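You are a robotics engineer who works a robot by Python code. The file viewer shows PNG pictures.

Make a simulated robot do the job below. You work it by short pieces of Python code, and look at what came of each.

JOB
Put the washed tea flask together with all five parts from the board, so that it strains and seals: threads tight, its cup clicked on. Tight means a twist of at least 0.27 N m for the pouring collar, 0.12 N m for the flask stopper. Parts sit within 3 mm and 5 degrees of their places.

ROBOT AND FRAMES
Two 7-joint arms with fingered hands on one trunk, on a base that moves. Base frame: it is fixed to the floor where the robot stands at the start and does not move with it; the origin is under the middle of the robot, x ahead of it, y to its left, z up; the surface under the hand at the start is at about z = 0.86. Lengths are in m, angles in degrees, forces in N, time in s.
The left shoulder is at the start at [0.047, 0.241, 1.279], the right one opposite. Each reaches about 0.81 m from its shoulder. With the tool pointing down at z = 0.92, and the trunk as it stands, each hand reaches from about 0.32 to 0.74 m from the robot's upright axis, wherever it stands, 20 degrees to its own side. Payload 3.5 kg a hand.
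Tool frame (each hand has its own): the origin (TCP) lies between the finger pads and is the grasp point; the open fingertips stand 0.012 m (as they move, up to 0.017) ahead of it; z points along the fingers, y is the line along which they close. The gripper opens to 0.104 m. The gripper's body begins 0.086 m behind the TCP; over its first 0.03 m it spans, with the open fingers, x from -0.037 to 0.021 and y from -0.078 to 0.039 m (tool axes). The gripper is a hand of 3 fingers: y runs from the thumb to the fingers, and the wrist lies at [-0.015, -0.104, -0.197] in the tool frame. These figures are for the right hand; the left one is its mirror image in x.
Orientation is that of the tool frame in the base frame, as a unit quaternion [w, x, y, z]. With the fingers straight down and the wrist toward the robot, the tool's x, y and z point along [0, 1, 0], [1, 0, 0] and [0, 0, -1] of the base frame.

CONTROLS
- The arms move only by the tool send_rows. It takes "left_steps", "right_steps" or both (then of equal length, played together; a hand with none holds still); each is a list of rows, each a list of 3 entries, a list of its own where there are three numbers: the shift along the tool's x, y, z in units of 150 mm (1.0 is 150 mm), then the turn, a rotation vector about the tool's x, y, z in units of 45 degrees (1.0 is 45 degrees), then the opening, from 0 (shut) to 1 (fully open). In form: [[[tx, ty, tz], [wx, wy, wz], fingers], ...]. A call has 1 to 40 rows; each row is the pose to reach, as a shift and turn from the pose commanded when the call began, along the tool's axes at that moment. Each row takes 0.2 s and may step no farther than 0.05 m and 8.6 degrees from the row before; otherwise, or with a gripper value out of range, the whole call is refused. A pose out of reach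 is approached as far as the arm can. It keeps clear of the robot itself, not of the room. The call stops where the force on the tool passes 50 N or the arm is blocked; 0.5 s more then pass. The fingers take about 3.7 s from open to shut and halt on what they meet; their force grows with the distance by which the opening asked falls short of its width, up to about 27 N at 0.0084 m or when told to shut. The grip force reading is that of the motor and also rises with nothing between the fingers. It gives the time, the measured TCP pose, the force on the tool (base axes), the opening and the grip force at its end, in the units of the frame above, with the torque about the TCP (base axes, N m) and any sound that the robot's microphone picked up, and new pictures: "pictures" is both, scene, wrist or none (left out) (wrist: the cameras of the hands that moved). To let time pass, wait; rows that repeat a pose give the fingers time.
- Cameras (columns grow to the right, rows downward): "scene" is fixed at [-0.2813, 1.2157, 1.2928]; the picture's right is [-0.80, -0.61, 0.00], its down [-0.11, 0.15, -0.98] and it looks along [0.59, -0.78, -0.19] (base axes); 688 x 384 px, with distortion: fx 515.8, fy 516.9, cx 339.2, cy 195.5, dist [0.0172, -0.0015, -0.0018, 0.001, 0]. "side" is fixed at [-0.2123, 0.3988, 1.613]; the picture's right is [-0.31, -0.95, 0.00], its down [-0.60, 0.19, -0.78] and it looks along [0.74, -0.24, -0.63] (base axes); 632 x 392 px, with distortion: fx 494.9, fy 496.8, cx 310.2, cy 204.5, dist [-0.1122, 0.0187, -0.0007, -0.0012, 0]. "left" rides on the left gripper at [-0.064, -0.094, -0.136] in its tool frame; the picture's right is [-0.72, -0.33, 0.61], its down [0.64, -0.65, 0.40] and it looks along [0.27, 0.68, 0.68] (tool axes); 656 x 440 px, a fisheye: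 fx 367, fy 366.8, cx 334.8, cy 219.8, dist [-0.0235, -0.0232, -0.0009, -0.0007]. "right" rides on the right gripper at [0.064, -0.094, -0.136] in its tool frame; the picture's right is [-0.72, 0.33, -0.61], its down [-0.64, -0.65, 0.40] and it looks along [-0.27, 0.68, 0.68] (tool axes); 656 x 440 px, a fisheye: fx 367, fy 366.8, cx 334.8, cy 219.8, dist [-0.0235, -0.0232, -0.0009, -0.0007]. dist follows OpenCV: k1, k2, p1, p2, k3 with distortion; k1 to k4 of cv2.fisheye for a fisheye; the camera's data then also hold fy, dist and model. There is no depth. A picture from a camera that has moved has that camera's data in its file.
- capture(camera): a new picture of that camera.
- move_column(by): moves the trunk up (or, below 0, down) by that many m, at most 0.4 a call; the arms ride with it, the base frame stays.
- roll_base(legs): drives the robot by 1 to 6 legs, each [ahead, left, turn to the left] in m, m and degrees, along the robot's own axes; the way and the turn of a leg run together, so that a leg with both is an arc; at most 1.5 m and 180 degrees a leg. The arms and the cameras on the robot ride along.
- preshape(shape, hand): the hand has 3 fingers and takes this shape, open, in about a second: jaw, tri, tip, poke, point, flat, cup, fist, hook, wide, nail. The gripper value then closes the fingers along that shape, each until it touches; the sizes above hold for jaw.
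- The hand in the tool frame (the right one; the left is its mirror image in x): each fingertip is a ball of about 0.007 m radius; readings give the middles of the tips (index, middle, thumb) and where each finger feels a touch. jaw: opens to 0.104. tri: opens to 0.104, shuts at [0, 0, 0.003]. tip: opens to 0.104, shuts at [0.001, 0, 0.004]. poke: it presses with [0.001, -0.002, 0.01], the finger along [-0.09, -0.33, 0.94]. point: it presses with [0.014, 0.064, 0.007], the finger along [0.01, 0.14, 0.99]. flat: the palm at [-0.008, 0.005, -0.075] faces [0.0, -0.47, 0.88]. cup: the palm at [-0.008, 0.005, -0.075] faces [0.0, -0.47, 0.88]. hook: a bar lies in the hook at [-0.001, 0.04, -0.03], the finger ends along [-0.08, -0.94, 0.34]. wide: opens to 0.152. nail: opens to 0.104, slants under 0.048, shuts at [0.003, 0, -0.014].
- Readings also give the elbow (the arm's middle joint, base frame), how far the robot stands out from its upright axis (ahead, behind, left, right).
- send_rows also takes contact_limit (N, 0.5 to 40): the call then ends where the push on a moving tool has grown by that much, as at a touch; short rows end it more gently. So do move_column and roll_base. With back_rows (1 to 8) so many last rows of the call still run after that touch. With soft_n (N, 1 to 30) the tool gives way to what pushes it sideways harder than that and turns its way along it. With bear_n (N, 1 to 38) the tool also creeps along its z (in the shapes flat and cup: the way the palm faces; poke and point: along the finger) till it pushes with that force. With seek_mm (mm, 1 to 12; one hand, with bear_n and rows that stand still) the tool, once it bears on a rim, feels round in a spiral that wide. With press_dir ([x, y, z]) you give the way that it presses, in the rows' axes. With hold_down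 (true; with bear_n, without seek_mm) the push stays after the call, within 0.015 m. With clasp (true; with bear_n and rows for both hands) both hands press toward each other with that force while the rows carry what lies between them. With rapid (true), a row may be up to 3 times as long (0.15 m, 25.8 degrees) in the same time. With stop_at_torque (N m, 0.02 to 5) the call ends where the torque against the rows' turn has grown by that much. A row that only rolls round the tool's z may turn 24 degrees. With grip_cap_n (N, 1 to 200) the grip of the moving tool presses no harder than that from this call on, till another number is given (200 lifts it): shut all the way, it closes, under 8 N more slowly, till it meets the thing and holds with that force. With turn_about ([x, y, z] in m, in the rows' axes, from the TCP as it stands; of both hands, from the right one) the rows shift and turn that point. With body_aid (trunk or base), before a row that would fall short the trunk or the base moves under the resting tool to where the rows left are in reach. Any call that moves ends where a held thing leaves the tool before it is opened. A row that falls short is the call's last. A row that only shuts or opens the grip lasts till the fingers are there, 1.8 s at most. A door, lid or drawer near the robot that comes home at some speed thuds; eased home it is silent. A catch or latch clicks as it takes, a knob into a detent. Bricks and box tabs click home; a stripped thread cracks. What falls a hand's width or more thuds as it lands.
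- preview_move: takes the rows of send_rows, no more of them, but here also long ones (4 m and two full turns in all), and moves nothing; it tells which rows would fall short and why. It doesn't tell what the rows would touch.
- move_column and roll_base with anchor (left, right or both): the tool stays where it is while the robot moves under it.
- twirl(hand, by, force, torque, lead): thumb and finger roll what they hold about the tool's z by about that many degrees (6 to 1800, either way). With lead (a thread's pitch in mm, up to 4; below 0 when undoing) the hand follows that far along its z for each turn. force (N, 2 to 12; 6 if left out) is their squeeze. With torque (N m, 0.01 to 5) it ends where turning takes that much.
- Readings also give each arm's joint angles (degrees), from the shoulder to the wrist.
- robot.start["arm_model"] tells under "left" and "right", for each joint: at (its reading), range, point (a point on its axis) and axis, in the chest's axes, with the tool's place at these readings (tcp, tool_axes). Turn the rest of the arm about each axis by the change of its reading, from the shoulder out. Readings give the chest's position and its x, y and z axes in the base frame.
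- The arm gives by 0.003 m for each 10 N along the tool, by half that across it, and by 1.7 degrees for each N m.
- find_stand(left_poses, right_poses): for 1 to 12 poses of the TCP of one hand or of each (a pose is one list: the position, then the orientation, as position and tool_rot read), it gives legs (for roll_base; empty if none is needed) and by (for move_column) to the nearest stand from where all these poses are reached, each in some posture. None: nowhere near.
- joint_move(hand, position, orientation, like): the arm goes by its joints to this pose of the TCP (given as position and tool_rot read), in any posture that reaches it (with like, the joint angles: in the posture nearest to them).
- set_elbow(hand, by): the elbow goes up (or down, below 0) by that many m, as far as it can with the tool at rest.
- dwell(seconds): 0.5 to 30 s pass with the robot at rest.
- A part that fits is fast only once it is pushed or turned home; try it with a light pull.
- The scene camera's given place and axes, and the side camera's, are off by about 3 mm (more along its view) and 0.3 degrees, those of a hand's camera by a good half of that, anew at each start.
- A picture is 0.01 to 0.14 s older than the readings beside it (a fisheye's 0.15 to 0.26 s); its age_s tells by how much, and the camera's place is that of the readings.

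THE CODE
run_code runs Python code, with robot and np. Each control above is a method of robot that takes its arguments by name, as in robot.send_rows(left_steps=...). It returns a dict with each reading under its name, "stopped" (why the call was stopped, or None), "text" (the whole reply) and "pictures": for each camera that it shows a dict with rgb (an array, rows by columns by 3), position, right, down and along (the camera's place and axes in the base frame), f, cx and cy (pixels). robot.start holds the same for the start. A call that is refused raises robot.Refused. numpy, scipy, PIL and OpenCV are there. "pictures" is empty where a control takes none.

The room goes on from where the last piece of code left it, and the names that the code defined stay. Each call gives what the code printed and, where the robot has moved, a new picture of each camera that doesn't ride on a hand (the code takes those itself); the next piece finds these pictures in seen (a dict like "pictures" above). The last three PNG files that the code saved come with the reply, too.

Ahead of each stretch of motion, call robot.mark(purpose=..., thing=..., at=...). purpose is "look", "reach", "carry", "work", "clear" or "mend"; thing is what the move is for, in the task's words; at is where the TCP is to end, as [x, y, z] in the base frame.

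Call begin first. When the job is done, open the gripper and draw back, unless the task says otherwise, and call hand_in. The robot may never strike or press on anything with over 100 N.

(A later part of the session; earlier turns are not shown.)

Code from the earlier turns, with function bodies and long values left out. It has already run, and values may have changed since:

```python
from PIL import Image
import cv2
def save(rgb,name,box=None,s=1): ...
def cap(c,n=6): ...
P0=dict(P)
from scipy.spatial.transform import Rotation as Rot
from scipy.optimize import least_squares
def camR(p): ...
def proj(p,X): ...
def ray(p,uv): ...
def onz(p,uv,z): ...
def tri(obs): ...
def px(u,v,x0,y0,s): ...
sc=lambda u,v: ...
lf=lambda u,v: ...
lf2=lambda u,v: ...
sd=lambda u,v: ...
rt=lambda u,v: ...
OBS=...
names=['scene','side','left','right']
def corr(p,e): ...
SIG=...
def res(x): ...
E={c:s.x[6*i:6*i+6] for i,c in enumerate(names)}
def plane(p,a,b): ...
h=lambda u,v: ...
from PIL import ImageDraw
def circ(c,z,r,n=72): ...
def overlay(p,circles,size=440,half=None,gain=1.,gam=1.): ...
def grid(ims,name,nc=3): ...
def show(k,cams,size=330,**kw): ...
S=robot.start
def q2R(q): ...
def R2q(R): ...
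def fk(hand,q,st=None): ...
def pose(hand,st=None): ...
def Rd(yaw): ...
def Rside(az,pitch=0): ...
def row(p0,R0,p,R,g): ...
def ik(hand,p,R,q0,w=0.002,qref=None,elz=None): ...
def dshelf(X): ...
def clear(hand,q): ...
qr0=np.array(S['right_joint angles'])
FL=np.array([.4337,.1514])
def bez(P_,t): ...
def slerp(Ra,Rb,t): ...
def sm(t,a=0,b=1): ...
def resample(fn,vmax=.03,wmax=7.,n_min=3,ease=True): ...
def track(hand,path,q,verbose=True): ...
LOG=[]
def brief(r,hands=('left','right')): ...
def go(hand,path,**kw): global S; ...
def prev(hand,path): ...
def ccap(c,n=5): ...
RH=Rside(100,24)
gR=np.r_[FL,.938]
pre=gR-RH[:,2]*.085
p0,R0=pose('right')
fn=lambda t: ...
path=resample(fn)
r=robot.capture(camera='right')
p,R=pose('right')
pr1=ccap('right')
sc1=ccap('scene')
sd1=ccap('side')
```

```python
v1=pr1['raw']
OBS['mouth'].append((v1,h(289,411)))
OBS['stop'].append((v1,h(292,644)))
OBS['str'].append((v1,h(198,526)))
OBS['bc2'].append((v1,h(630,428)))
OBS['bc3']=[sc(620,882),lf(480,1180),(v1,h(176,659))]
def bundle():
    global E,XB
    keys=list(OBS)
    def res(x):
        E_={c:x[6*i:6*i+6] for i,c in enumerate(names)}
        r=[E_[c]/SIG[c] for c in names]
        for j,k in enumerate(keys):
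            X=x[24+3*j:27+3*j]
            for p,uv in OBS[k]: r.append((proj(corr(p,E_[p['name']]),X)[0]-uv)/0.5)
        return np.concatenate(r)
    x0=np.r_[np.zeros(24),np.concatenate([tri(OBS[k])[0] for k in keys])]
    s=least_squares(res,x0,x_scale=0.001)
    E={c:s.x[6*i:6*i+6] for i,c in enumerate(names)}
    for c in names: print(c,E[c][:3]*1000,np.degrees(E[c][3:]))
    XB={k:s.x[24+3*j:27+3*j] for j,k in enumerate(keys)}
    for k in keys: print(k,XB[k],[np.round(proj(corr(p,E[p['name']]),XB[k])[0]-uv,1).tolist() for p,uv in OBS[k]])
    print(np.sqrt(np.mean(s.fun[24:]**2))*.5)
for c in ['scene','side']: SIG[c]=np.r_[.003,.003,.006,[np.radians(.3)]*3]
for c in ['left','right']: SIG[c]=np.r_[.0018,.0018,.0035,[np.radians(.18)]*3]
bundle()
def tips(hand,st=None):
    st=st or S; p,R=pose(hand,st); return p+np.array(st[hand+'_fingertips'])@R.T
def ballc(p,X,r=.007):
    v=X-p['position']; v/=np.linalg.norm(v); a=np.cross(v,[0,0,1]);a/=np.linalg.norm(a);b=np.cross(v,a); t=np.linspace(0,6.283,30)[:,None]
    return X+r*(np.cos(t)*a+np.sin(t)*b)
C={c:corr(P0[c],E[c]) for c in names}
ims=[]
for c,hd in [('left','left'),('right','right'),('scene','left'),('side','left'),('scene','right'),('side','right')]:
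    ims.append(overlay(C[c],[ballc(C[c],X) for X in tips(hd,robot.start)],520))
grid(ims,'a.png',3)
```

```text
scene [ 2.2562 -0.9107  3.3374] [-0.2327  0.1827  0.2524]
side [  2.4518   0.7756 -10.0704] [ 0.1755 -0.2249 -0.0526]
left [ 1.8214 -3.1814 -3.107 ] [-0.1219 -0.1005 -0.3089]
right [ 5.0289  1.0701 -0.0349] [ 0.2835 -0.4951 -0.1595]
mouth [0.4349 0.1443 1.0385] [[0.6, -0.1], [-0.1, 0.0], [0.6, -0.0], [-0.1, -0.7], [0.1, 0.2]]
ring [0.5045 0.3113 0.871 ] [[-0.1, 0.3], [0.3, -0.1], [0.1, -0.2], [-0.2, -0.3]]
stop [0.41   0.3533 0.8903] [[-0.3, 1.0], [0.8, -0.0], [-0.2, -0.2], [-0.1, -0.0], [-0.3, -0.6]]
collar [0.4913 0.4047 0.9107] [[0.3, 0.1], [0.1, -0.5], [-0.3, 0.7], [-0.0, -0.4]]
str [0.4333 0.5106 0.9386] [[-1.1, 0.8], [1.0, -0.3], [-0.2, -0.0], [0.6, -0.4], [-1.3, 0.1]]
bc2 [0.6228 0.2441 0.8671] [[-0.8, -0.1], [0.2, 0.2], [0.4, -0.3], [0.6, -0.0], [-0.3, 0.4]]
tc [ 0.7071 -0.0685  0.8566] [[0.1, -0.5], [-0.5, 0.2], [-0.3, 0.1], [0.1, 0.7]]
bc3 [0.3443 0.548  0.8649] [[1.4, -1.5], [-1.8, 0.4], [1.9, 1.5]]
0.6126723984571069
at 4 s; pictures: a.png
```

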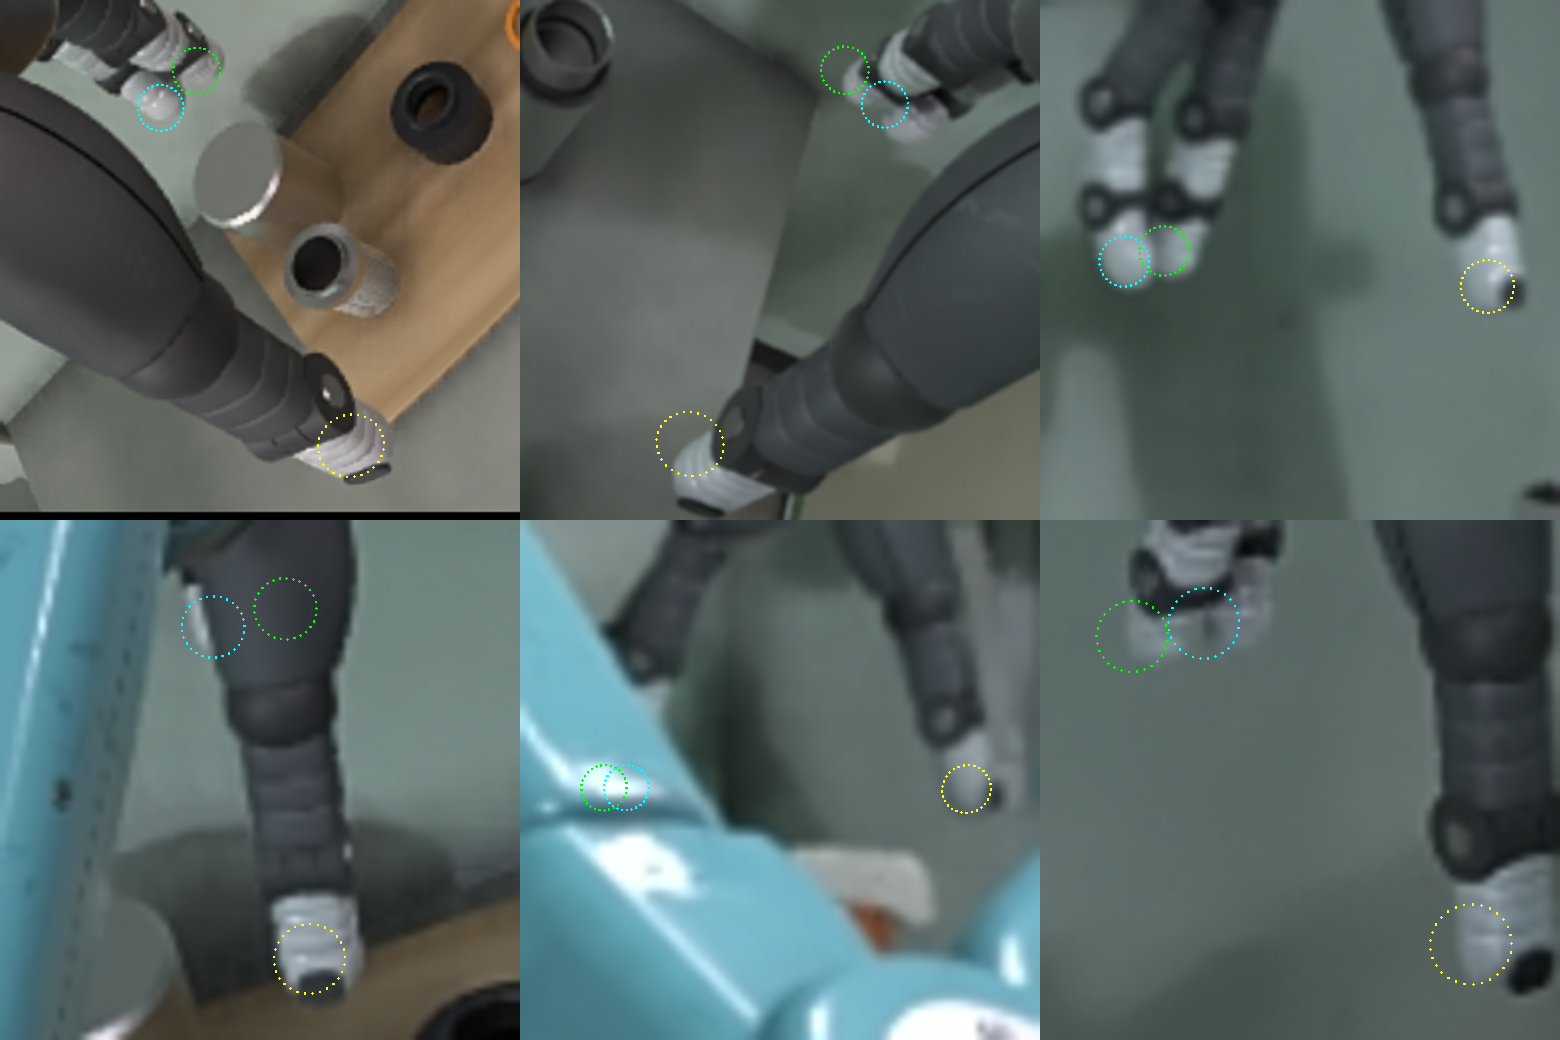

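```python
for k in ['mouth','stop','str','bc2']: OBS[k].pop()
del OBS['bc3']
for c in ['scene','side']: SIG[c]=np.r_[.002,.002,.004,[np.radians(.25)]*3]
for c in ['left','right']: SIG[c]=np.r_[.0012,.0012,.002,[np.radians(.16)]*3]
bundle(); C={c:corr(P0[c],E[c]) for c in names}
S=robot.dwell(seconds=0.5); brief(S,('right',))
pr2=ccap('right'); print(pr2['raw']['position'],np.abs(pr2['rgb']-pr1['rgb']).mean())
ims=show('flask',[pr2],520)
for c in ['scene','side','left','right']:
    p=ccap(c); ims.append(overlay(p,[ballc(p,X) for X in tips('right')],520))
p=ccap('left'); ims.append(overlay(p,[ballc(p,X) for X in tips('left')],520))
grid(ims,'a.png',3)
```

```text
scene [0.778  0.232  1.6153] [-0.2746  0.1721  0.0139]
side [ 0.5274  1.1675 -4.4399] [ 0.2878  0.0441 -0.0227]
left [ 0.5192  0.5009 -0.2753] [ 0.1015 -0.0161 -0.1248]
right [ 0.5684 -1.3424  1.0342] [ 0.0616 -0.1568 -0.198 ]
mouth [0.4336 0.1514 1.0383] [[-0.1, 0.3], [0.2, 0.1], [0.6, 0.1], [-0.0, -0.5]]
ring [0.5011 0.3178 0.8737] [[0.0, 0.2], [0.0, -0.1], [0.1, -0.1], [-0.2, -0.1]]
stop [0.4072 0.3591 0.894 ] [[-0.0, 0.3], [0.3, 0.1], [-0.2, -0.4], [-0.0, -0.1]]
collar [0.4878 0.4101 0.913 ] [[0.7, 0.0], [-0.5, -0.5], [-0.3, 0.8], [0.1, 0.1]]
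str [0.4289 0.5144 0.9423] [[0.1, -0.0], [0.0, 0.1], [-0.2, -0.0], [0.3, 0.0]]
bc2 [0.6164 0.2524 0.8713] [[-0.4, -0.3], [0.2, 0.4], [0.3, -0.2], [0.0, 0.0]]
tc [ 0.7013 -0.0562  0.8601] [[-0.3, -0.5], [-0.1, 0.1], [-0.3, 0.0], [0.1, 0.6]]
0.28282099134281974
time: 4.2
left_force: [0.4, 0.9, 0.0]
left_ft_torque: [-0.02, 0.02, 0.0]
right_position: [0.4461, 0.0732, 0.9729]
right_tool_rot: [-0.418, 0.54, 0.643, 0.347]
right_force: [-0.5, 0.7, 0.3]
right_mean force: [-0.3, -0.01, 0.01]
right_ft_torque: [0.02, -0.02, 0.04]
right_finger_gap: 0.1037
right_finger_force: 0.0
right_shape: jaw
right_fingertips: [[0.0061, 0.0582, 0.0036], [-0.0106, 0.0592, 0.004], [-0.0003, -0.0588, 0.0015]]
right_joint angles: [52.8, 31.1, -82.8, 98.4, -162.3, 12.5, -68.1]
right_elbow: [0.2523, -0.3721, 1.1007]
chest position: [0.0268, -0.0, 1.2807]
[ 0.3724 -0.04    1.0886] 1.4050023096821878
at 4 s; pictures: scene, side, a.png
```

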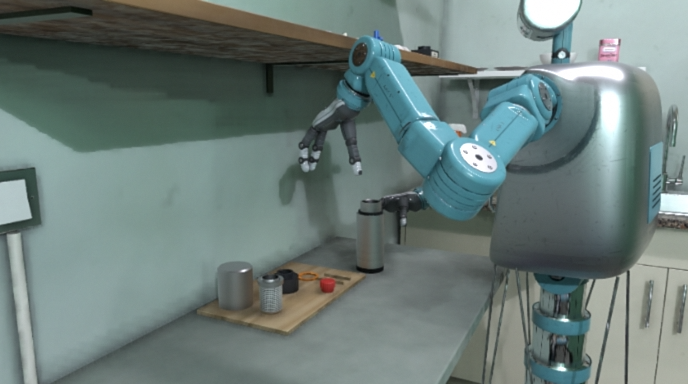

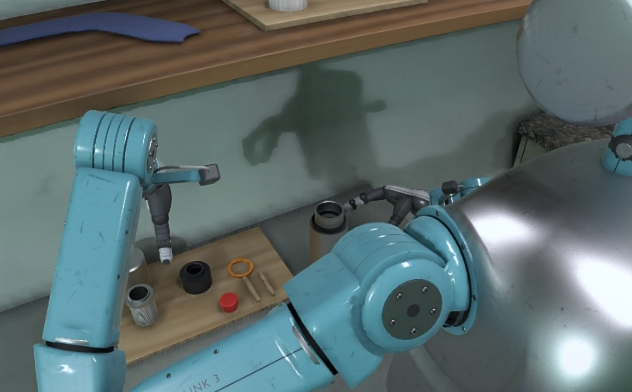

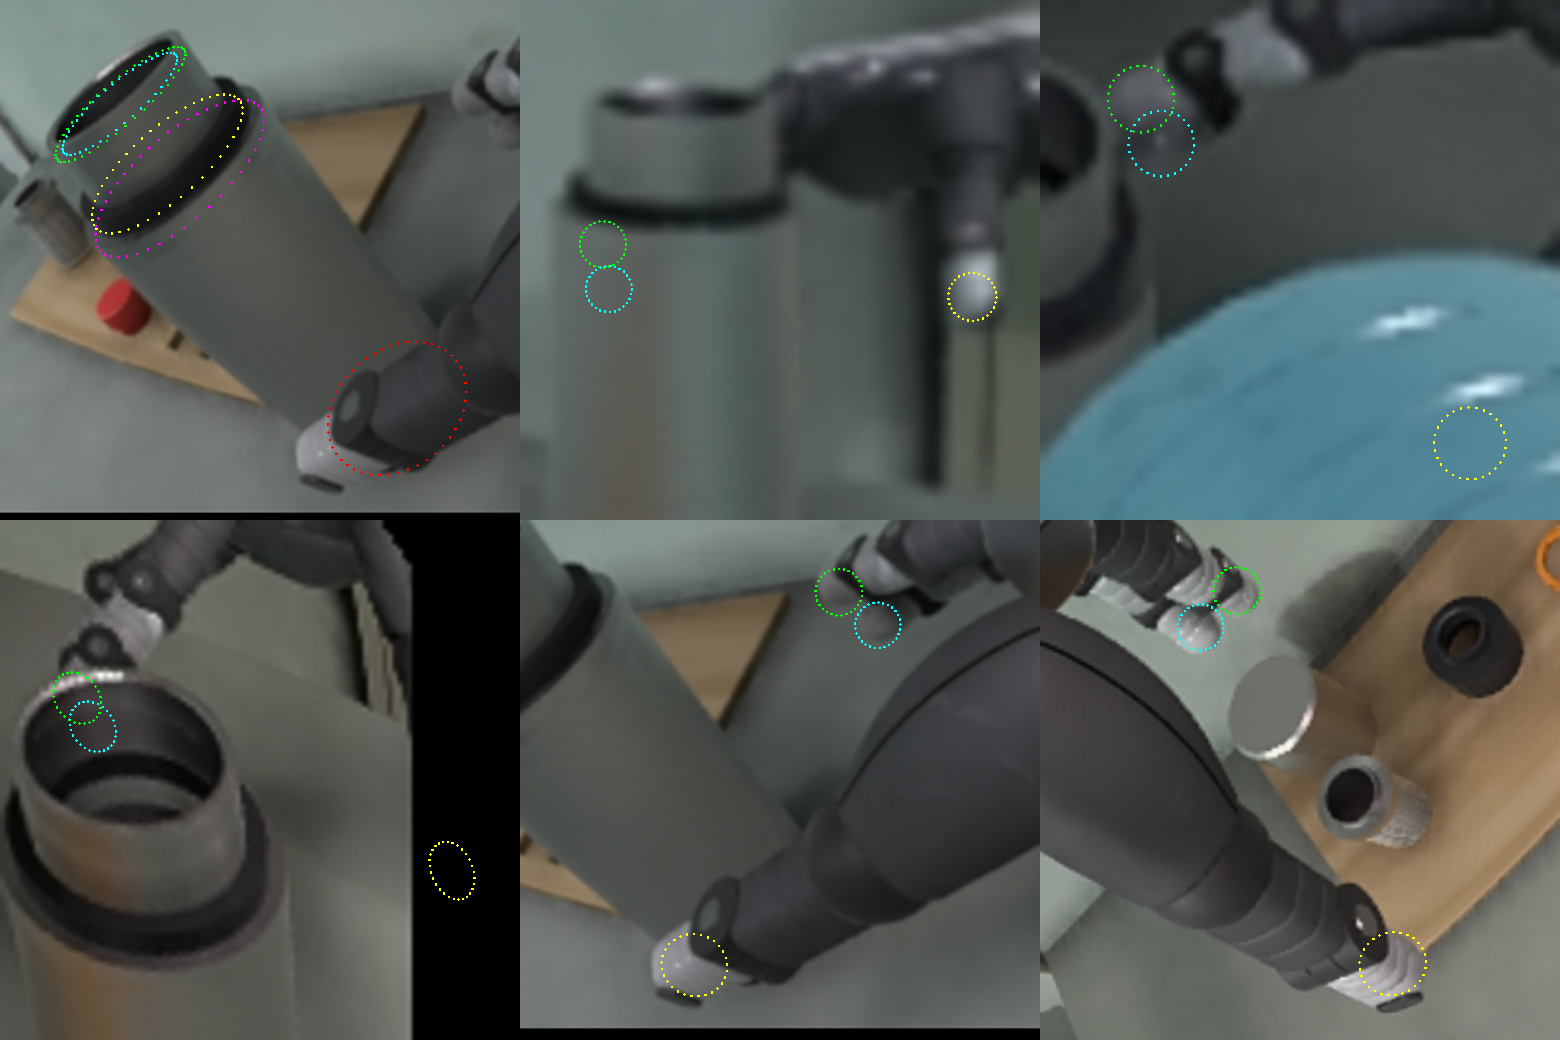

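```python
v=pr2['raw']
bc3=tri([(C['scene'],sc(620,882)[1]),(C['left'],lf(480,1180)[1])]); print(bc3)
pts=[(XB['mouth'],h(289,411)),(XB['stop'],h(292,644)),(XB['str'],h(198,526)),(XB['bc2'],h(630,428)),(onz(C['scene'],sc(620,882)[1],.871),h(176,659)),(XB['tc'],h(1186,341))]
for X,uv in pts: print(proj(v,X)[0]-uv, proj(pr2,X)[0]-uv,np.linalg.norm(X-v['position']))
s=least_squares(lambda e:np.r_[np.concatenate([proj(corr(v,e),X)[0]-uv for X,uv in pts]),e[:3]/.01],np.zeros(6),x_scale=.001)
print(s.x[:3]@camR(v)*1000,np.degrees(s.x[3:]),s.fun)
save(pr2['rgb'],'a.png',(70,160,330,390),5)
save(pr2['rgb'],'b.png',(500,120,656,240),5)
```

```text
(array([0.3444, 0.552 , 0.8618]), [array([1.3, 0.5]), array([-1.8, -0.8])])
[4.7617 5.6212] [2.01   8.3525] 0.20716677543470263
[0.6699 0.4627] [-0.5845  2.0705] 0.4453755890075164
[-0.1534  2.0088] [-1.5317  3.4687] 0.5761929348240954
[-2.6395  4.0414] [-4.1783  4.8514] 0.4384621979640215
[-1.7249  2.3408] [-2.6721  3.812 ] 0.6448959712629818
[-3.4253  3.2466] [-4.2281  3.2377] 0.4008016958450157
[ 2.4715  0.4465 -5.4907] [ 0.1159  0.6501 -0.0173] [ 0.3147  0.3168  0.4864 -1.6135  0.5554 -0.0677 -1.2778  1.2074 -0.9262  0.6021  0.8396 -0.5977  0.3031  0.2457  0.4607]
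at 4 s; pictures: a.png, b.png
```

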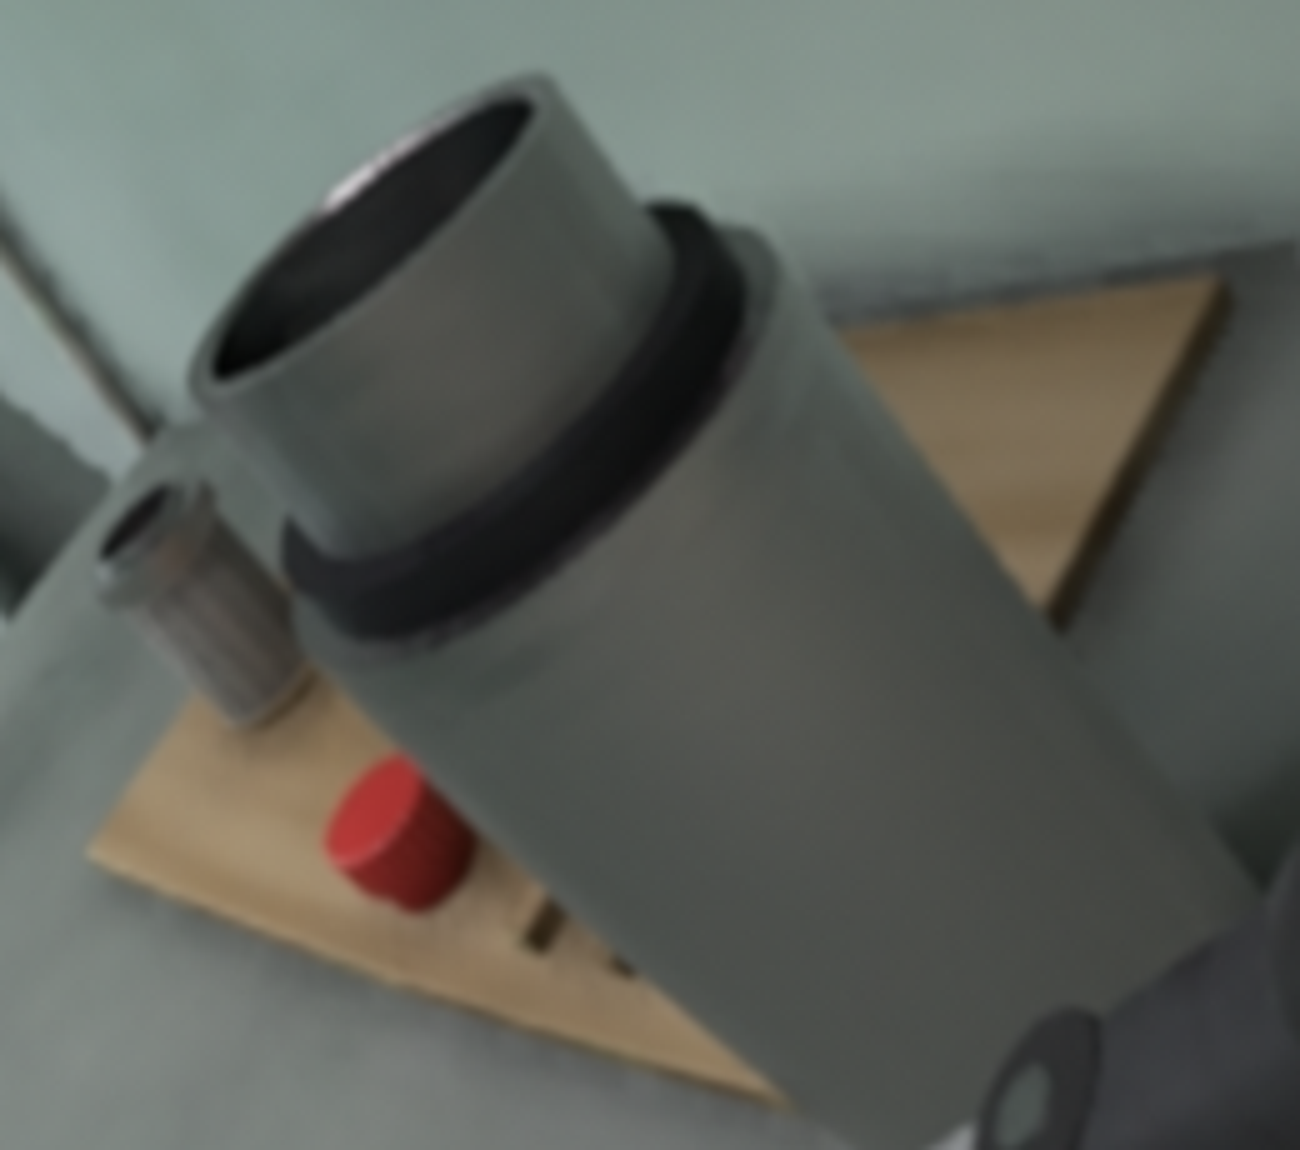

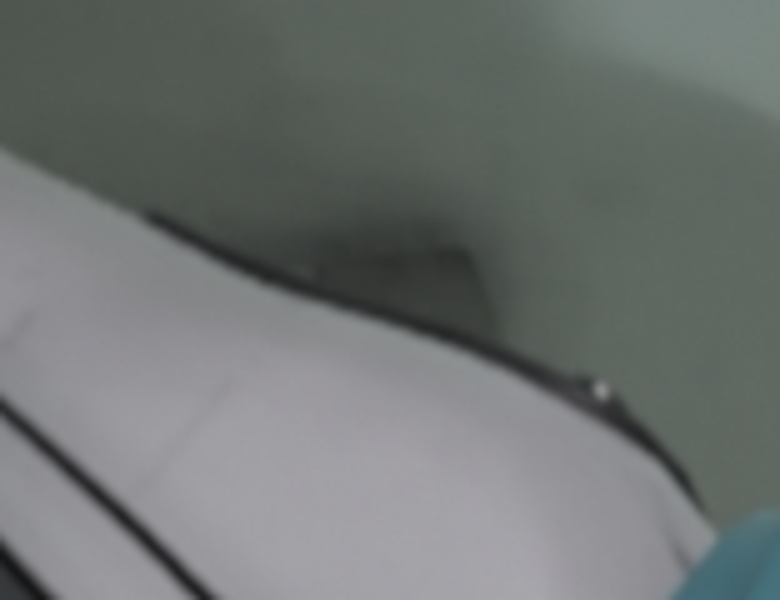

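```python
from scipy.ndimage import map_coordinates, gaussian_filter1d
def samp(p,uv,order=3):
    im=np.asarray(p['rgb'],np.float32); uv=np.asarray(uv,np.float32)
    return cv2.remap(im,uv[...,0],uv[...,1],cv2.INTER_CUBIC if order==3 else cv2.INTER_LINEAR)
def bill(p,c,z0,z1,hw=.05,ppm=8,gam=.7,raw=False):
    d=np.array(c[:2])-p['position'][:2]; d/=np.linalg.norm(d); rt_=np.array([d[1],-d[0],0])
    us=np.arange(-hw*1000,hw*1000,1/ppm)/1000; zs=np.arange(z1*1000,z0*1000,-1/ppm)/1000
    U,Z=np.meshgrid(us,zs); X=np.r_[c[:2],0]+U[...,None]*rt_+Z[...,None]*np.array([0,0,1.])
    a=samp(p,proj(p,X.reshape(-1,3)).reshape(*U.shape,2))
    if raw: return a,us,zs,rt_
    im=Image.fromarray(np.clip(255*(np.clip(a,0,255)/255)**gam,0,255).astype('uint8')); dr=ImageDraw.Draw(im)
    for u in range(-int(hw*100)*10,int(hw*1000)+1,10):
        x=(u+hw*1000)*ppm
        for z in range(int(np.ceil(z0*100))*10,int(z1*1000)+1,5):
            y=(z1*1000-z)*ppm; dr.ellipse([x-1,y-1,x+1,y+1],fill='red' if u==0 else 'yellow')
        dr.text((x-6,0),str(u),fill='yellow')
    for z in range(int(np.ceil(z0*100))*10,int(z1*1000)+1,10): dr.text((0,(z1*1000-z)*ppm-5),str(z),fill='yellow')
    dr.text((30,14),'%s right=(%.2f,%.2f)'%(p.get('name'),rt_[0],rt_[1]),fill='cyan')
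    return im
def feat(p,c,f,n=14):
    # ('c',z,r,a0,a1): arc, angle 0 = toward camera, + = picture's right; ('s',z0,z1,r,side)
    d=p['position'][:2]-np.array(c[:2]); D=np.linalg.norm(d); a=np.arctan2(d[1],d[0]); dz=c[2] if len(c)>2 else 0
    if f[0]=='c':
        t=a+np.radians(np.linspace(f[3],f[4],n)); return np.c_[c[0]+f[2]*np.cos(t),c[1]+f[2]*np.sin(t),np.full(n,f[1]+dz)]
    t=a+f[4]*np.arccos(f[3]/D); return np.c_[np.full(n,c[0]+f[3]*np.cos(t)),np.full(n,c[1]+f[3]*np.sin(t)),np.linspace(f[1],f[2],n)+dz]
def detect(p,X,w):
    u=proj(p,X); t=np.gradient(u,axis=0); t/=np.linalg.norm(t,axis=1)[:,None]; nn=np.c_[-t[:,1],t[:,0]]
    s=np.arange(-w-2,w+2.01,.1); a=0
    for k in (-.7,0,.7): a=a+samp(p,u[:,None]+k*t[:,None]+s[None,:,None]*nn[:,None])/3
    g=np.linalg.norm(gaussian_filter1d(a,5,axis=1,order=1),axis=2)*10
    g[:,np.abs(s)>w]=0; i=g.argmax(1); st=g.max(1); ok=np.abs(s[i])<w-.15
    return u+s[i][:,None]*nn,nn,np.minimum(st/10,1)*ok
def efit(model,x0,sig=None,ws=(4,2.5,1.8),size=500,gam=.7,n=14):
    # model(x)-> list of (picture, centre, feature)
    x0=np.array(x0,float); x=x0.copy(); sig=np.full(len(x),.02) if sig is None else np.array(sig)
    for w in ws:
        Dd=[detect(p,feat(p,c,f,n),w) for p,c,f in model(x)]
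        def r_(x): return np.concatenate([((proj(p,feat(p,c,f,n))-d[0])*d[1]).sum(1)*d[2] for (p,c,f),d in zip(model(x),Dd)]+[(x-x0)/sig*.3])
        s=least_squares(r_,x,x_scale=.001,loss='soft_l1',f_scale=.3); x=s.x
    ims=[]; mm=model(x); seenp=[]
    for p,_,_ in mm:
        if not any(p is q for q in seenp):
            seenp.append(p); ims.append(overlay(p,[feat(p,c,f,n) for q,c,f in mm if q is p],size,gam=gam))
    print('fit',x,'rms',round(float(np.sqrt(np.mean(s.fun**2))),2),'sd mm',np.sqrt(np.diag(np.linalg.inv(s.jac.T@s.jac)))*300)
    return x,ims
def mflask(p,c,ri,ro,rb,rk=.032):
    return [(p,c,('c',0,ri,-80,80)),(p,c,('c',0,ri,80,150)),(p,c,('c',0,ri,215,280)),(p,c,('s',-.004,-.02,ro,1)),(p,c,('s',-.004,-.02,ro,-1)),(p,c,('s',-.04,-.11,rb,1)),(p,c,('s',-.045,-.11,rb,-1))]
x,ims=efit(lambda x:mflask(pr2,x[:3],*x[3:6])+mflask(C['right'],x[6:9],*x[3:6])+mflask(C['left'],x[6:9],*x[3:6])+mflask(C['side'],x[6:9],*x[3:6])[:5],
   [.4337,.1514,1.0445,.0235,.0265,.035,.4337,.1514,1.038],ws=(3,2,1.5))
grid(ims,'a.png',2); bill(pr2,x[:2],.98,1.06).save('b.png')
```

```text
fit [0.4345 0.1508 1.0431 0.0231 0.0266 0.0363 0.4334 0.152  1.0387] rms 0.4 sd mm [0.1278 0.3535 0.1247 0.0512 0.0475 0.0647 0.0785 0.0509 0.1388]
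at 4 s; pictures: a.png, b.png
```

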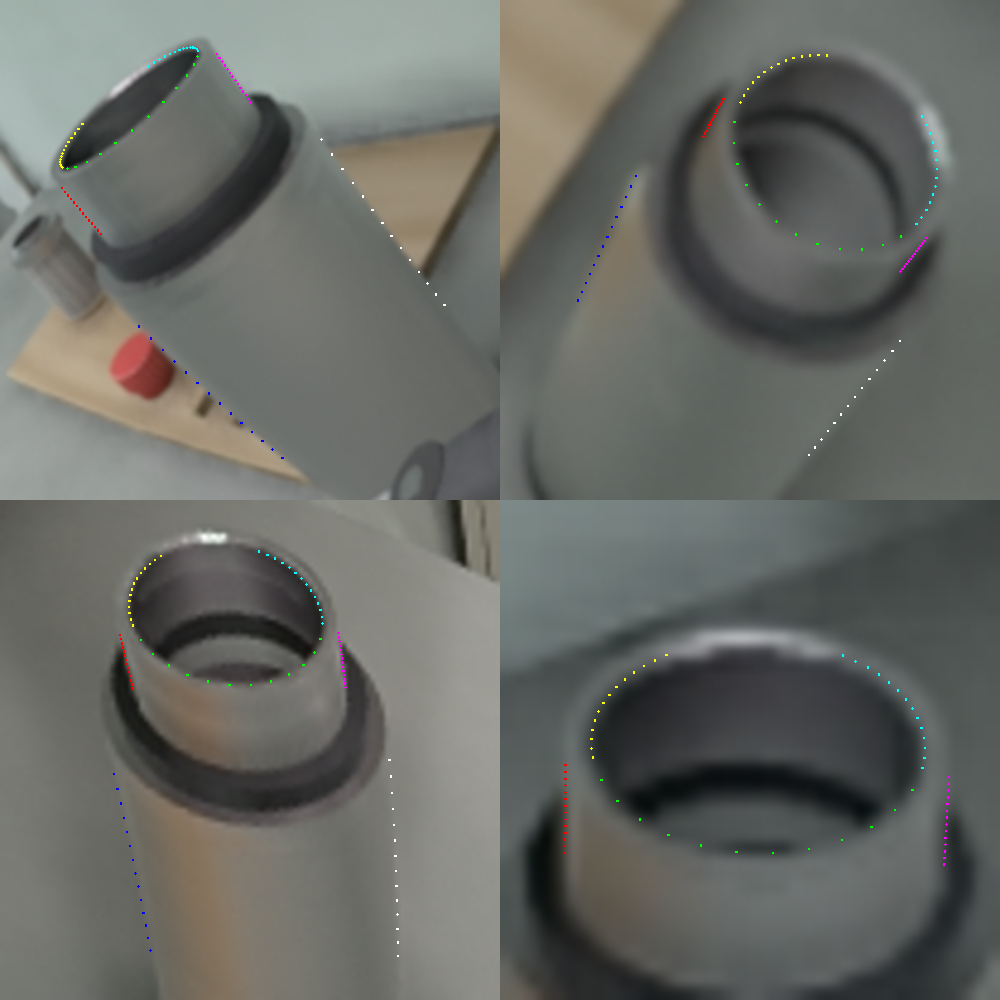

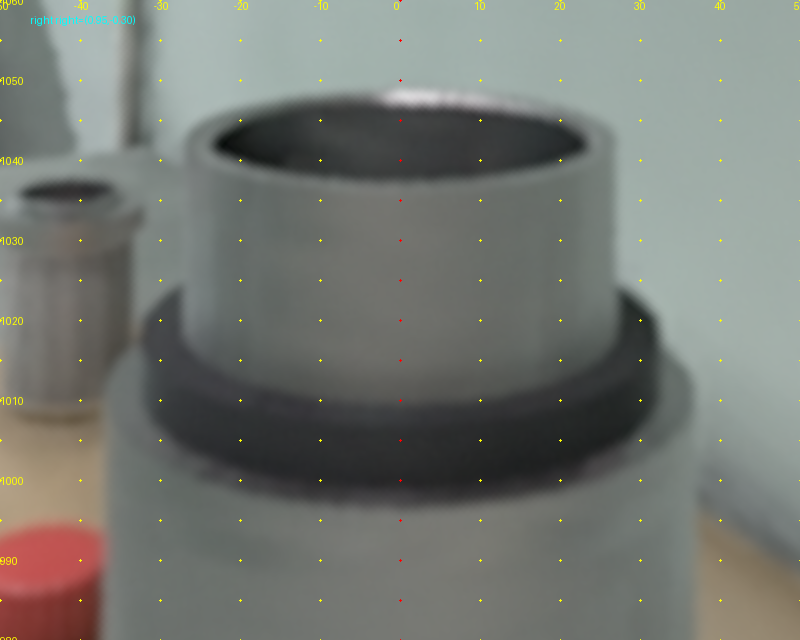

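```python
def line(pa,Ra,pb,Rb,ga,gb,**kw):
    pa=np.array(pa);pb=np.array(pb)
    return resample(lambda t:(pa+(pb-pa)*t,slerp(Ra,Rb,t),ga+(gb-ga)*t),**kw)
CMD={'right':(pre.copy(),RH.copy()),'left':pose('left')}
gR=np.array([.4345,.151,.940])-RH[:,2]*.006
robot.mark(purpose='reach',thing='tea flask',at=gR.tolist())
p0,R0=pose('right')
r=go('right',line(p0,R0,gR,RH,1,.88,vmax=.02))
```

```text
time: 6.0
left_force: [-0.5, 0.4, 0.7]
left_ft_torque: [0.0, -0.02, -0.01]
right_position: [0.4355, 0.1458, 0.9408]
right_tool_rot: [-0.417, 0.538, 0.644, 0.349]
right_force: [1.0, 0.7, 0.8]
right_ft_torque: [0.0, 0.0, 0.0]
right_finger_gap: 0.0904
right_finger_force: 0.0
right_shape: jaw
right_fingertips: [[0.0054, 0.0507, 0.0053], [-0.0109, 0.0506, 0.0041], [-0.0003, -0.0495, 0.0047]]
right_joint angles: [39.4, 15.6, -70.0, 88.0, -151.9, 17.0, -94.7]
right_elbow: [0.2224, -0.2982, 1.0383]
right joints allow a turn about the tool's z of: [140.0, -80.0]
chest position: [0.0268, -0.0, 1.2804]
at 6 s; pictures: scene, side
```

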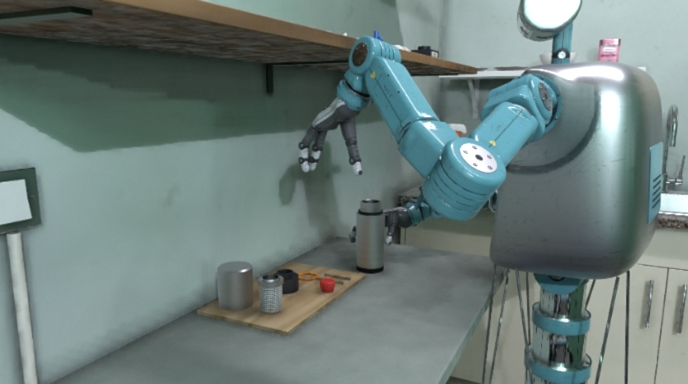

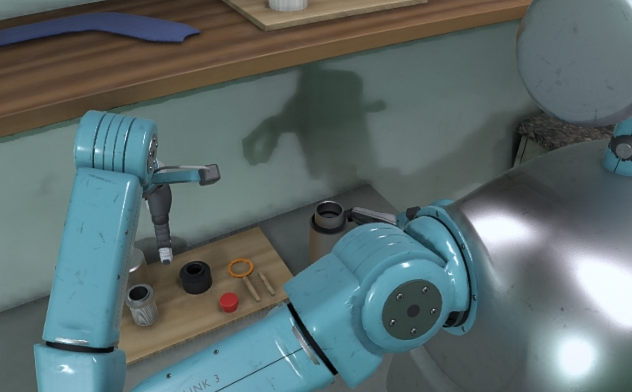

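```python
pr3=ccap('right'); save(pr3['rgb'],'a.png',None,2)
bill(pr3,[.4345,.1508],.94,1.11,ppm=6).save('b.png')
print(tips('right'))
```

```text
[[0.4841 0.1617 0.9436]
 [0.4854 0.1541 0.9292]
 [0.386  0.1411 0.9386]]
at 6 s; pictures: a.png, b.png
```

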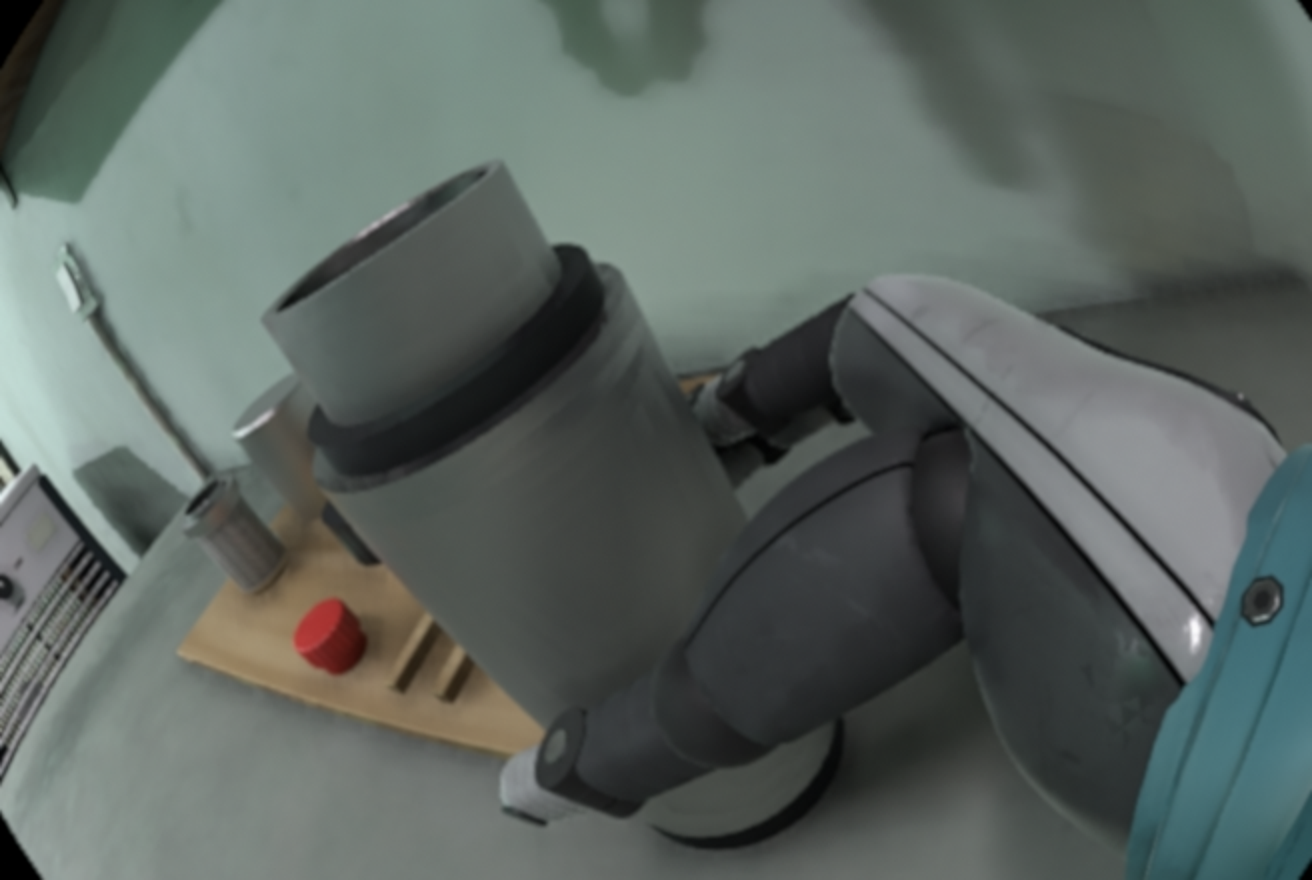

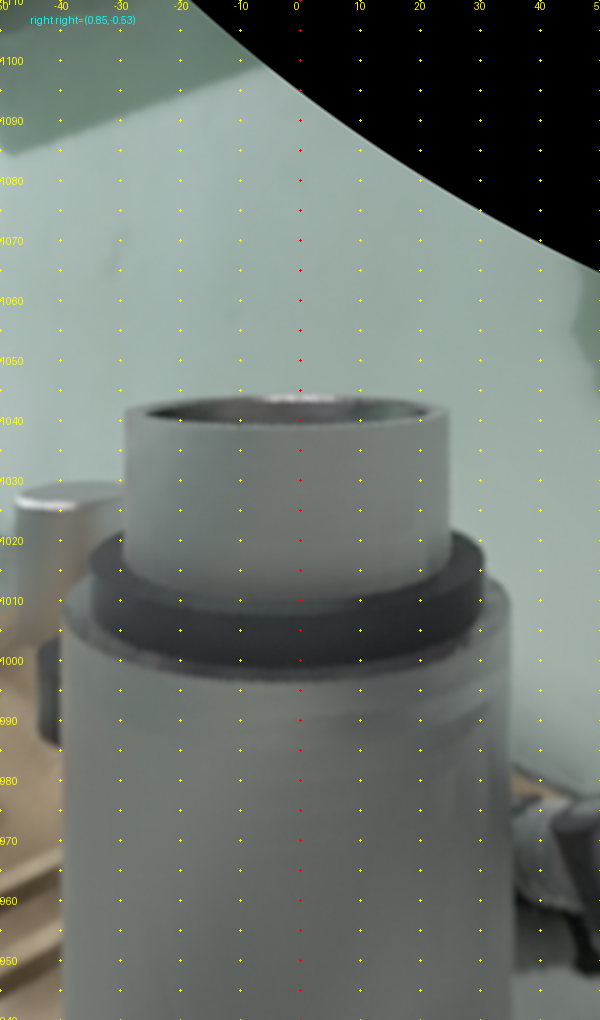

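```python
p0,R0=pose('right'); g=p0+np.array([-.0024,.0021,0])
robot.mark(purpose='reach',thing='tea flask',at=g.tolist())
r=go('right',[((p0+g)/2,R0,.83),(g,R0,.78),(g,R0,.72),(g,R0,0)])
pr4=ccap('right')
bill(pr4,[.4326,.152],.87,1.07,ppm=5).save('b.png')
print(tips('right'))
```

```text
time: 7.6
left_force: [-0.6, 0.1, 0.0]
left_ft_torque: [0.0, 0.02, 0.01]
right_position: [0.4344, 0.1491, 0.942]
right_tool_rot: [-0.417, 0.537, 0.644, 0.35]
right_force: [-1.2, 0.5, 0.4]
right_mean force: [-0.51, 0.19, 0.29]
right_ft_torque: [-0.03, -0.06, 0.03]
right_finger_gap: 0.0685
right_finger_force: 26.5
right_shape: jaw
right_fingertips: [[0.006, 0.0401, 0.0045], [-0.0116, 0.0413, 0.0043], [0.0001, -0.0388, 0.0037]]
right_touch: [[0.0063, 0.0368, 0.0018], [-0.0114, 0.0371, 0.0052], [-0.0008, -0.0344, 0.002]]
right_joint angles: [37.5, 14.7, -67.6, 88.2, -149.6, 18.2, -99.4]
right_elbow: [0.2193, -0.2915, 1.0358]
right joints allow a turn about the tool's z of: [140.0, -80.0]
chest position: [0.0268, 0.0001, 1.2804]
[[0.4727 0.1627 0.9458]
 [0.4752 0.1557 0.9298]
 [0.3956 0.1456 0.9405]]
at 8 s; pictures: scene, side, b.png
```

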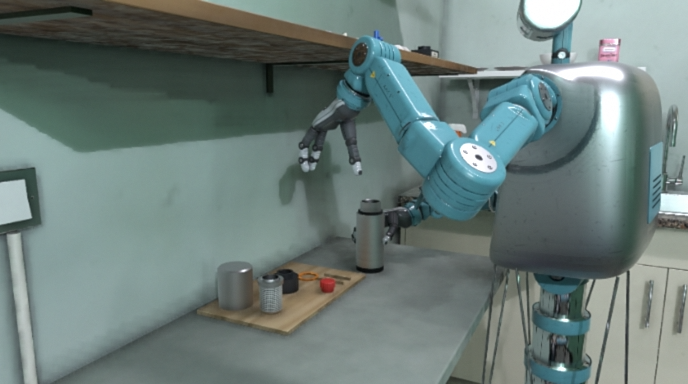

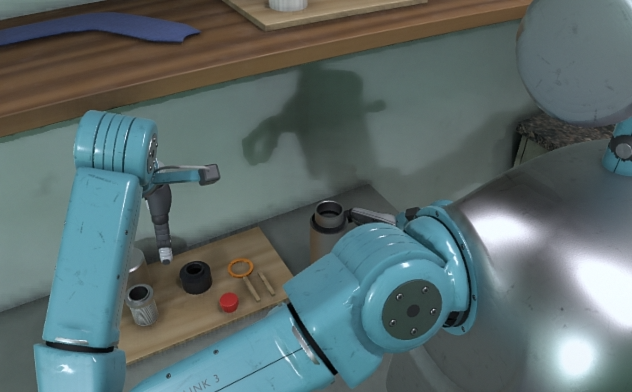

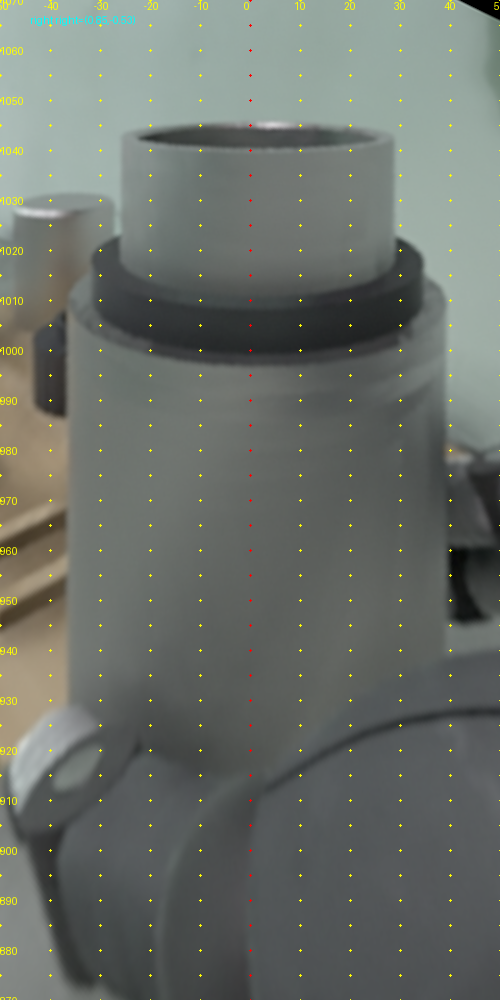

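```python
scn=ccap('scene',12); pr4=ccap('right',10); pl=ccap('left',10); sdn=ccap('side',10)
grid([bill(p,XB['str'],.855,.965,hw=.04,ppm=5) for p in (scn,pr4,pl,sdn)],'a.png',4)
grid([bill(p,XB['stop'],.855,.915,hw=.03,ppm=8) for p in (scn,pr4)]+[bill(scn,XB['collar'],.86,.92,hw=.03,ppm=8,gam=.5)],'b.png',3)
ql0=np.array(S['left_joint angles'])
for z in [1.04,1.12]:
  print('z',z)
  for seq in ([0,20,40,60,80,100,120,140],[0,-20,-40,-60,-80]):
    q=ql0.copy()
    for yaw in seq:
        q,e=ik('left',np.r_[FL,z],Rd(yaw),q,elz=1.22); pts=fk('left',q)[2]
        print(yaw,q.round(0),round(e,2),'el',pts[3].round(2),'wr',pts[5].round(2),round(clear('left',q),3))
```

```text
z 1.04
0 [-65. 140.  58. 131.  50. -68. 102.] 0.0 el [0.28 0.42 1.35] wr [0.33 0.17 1.24] -0.043
20 [-65. 132.  57. 130.  50. -53.  78.] 0.0 el [0.26 0.45 1.34] wr [0.34 0.2  1.24] -0.032
40 [-65. 128.  57. 125.  63. -39.  46.] 0.0 el [0.24 0.46 1.34] wr [0.36 0.23 1.24] -0.022
60 [-65. 128.  56. 118.  92. -32.   2.] 0.0 el [0.24 0.46 1.34] wr [0.39 0.25 1.24] -0.021
80 [-65. 132.  55. 108. 124. -36. -43.] 0.0 el [0.26 0.45 1.34] wr [0.43 0.26 1.24] -0.029
100 [-65. 138.  53.  99. 142. -48. -74.] 0.0 el [0.28 0.43 1.35] wr [0.47 0.25 1.24] -0.039
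120 [-65. 146.  50.  89. 152. -61. -96.] 0.0 el [0.3  0.39 1.35] wr [0.5  0.23 1.24] -0.046
140 [ -65.  146.   52.   90.  148.  -68. -110.] 2.25 el [0.3  0.39 1.36] wr [0.5  0.23 1.25] -0.047
0 [-65. 140.  58. 131.  50. -68. 102.] 0.0 el [0.28 0.42 1.35] wr [0.33 0.17 1.24] -0.043
-20 [-65. 146.  59. 129.  57. -80. 120.] 0.53 el [0.3  0.39 1.36] wr [0.33 0.14 1.24] -0.05
-40 [-65. 146.  61. 126.  65. -85. 134.] 2.72 el [0.3  0.39 1.36] wr [0.34 0.13 1.25] -0.051
-60 [-65. 146.  62. 123.  74. -89. 147.] 4.65 el [0.3  0.39 1.36] wr [0.36 0.13 1.26] -0.052
-80 [-65. 146.  63. 119.  85. -91. 160.] 6.2 el [0.3  0.39 1.36] wr [0.38 0.14 1.27] -0.052
z 1.12
0 [-65. 134.  76. 131.  64. -79.  89.] 0.01 el [0.27 0.44 1.35] wr [0.33 0.17 1.32] -0.044
20 [-65. 128.  75. 130.  67. -64.  65.] 0.01 el [0.24 0.46 1.34] wr [0.34 0.2  1.32] -0.028
40 [-65. 124.  74. 125.  80. -52.  35.] 0.0 el [0.23 0.47 1.34] wr [0.36 0.23 1.32] -0.016
60 [-65. 124.  72. 118. 100. -48.  -1.] 0.0 el [0.23 0.47 1.34] wr [0.39 0.25 1.32] -0.016
80 [-65. 128.  71. 109. 121. -51. -35.] 0.0 el [0.24 0.46 1.34] wr [0.43 0.26 1.32] -0.026
100 [-65. 134.  69.  99. 136. -61. -62.] 0.0 el [0.26 0.44 1.35] wr [0.47 0.25 1.32] -0.039
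120 [-65. 141.  66.  89. 144. -73. -84.] 0.0 el [0.29 0.41 1.36] wr [0.5  0.23 1.32] -0.048
140 [ -65.  146.   65.   84.  145.  -83. -101.] 0.79 el [0.3  0.39 1.36] wr [0.51 0.21 1.32] -0.053
0 [-65. 134.  76. 131.  64. -79.  89.] 0.01 el [0.27 0.44 1.35] wr [0.33 0.17 1.32] -0.044
-20 [-65. 142.  76. 128.  67. -91. 110.] 0.0 el [0.29 0.4  1.36] wr [0.33 0.13 1.32] -0.055
-40 [-65. 146.  76. 124.  74. -99. 127.] 1.21 el [0.3  0.39 1.37] wr [0.34 0.11 1.32] -0.058
-60 [ -65.  146.   77.  121.   81. -103.  142.] 3.29 el [0.3  0.39 1.37] wr [0.36 0.12 1.33] -0.059
-80 [ -65.  146.   77.  116.   90. -106.  157.] 4.98 el [0.3  0.39 1.37] wr [0.38 0.12 1.33] -0.059
at 8 s; pictures: a.png, b.png
```

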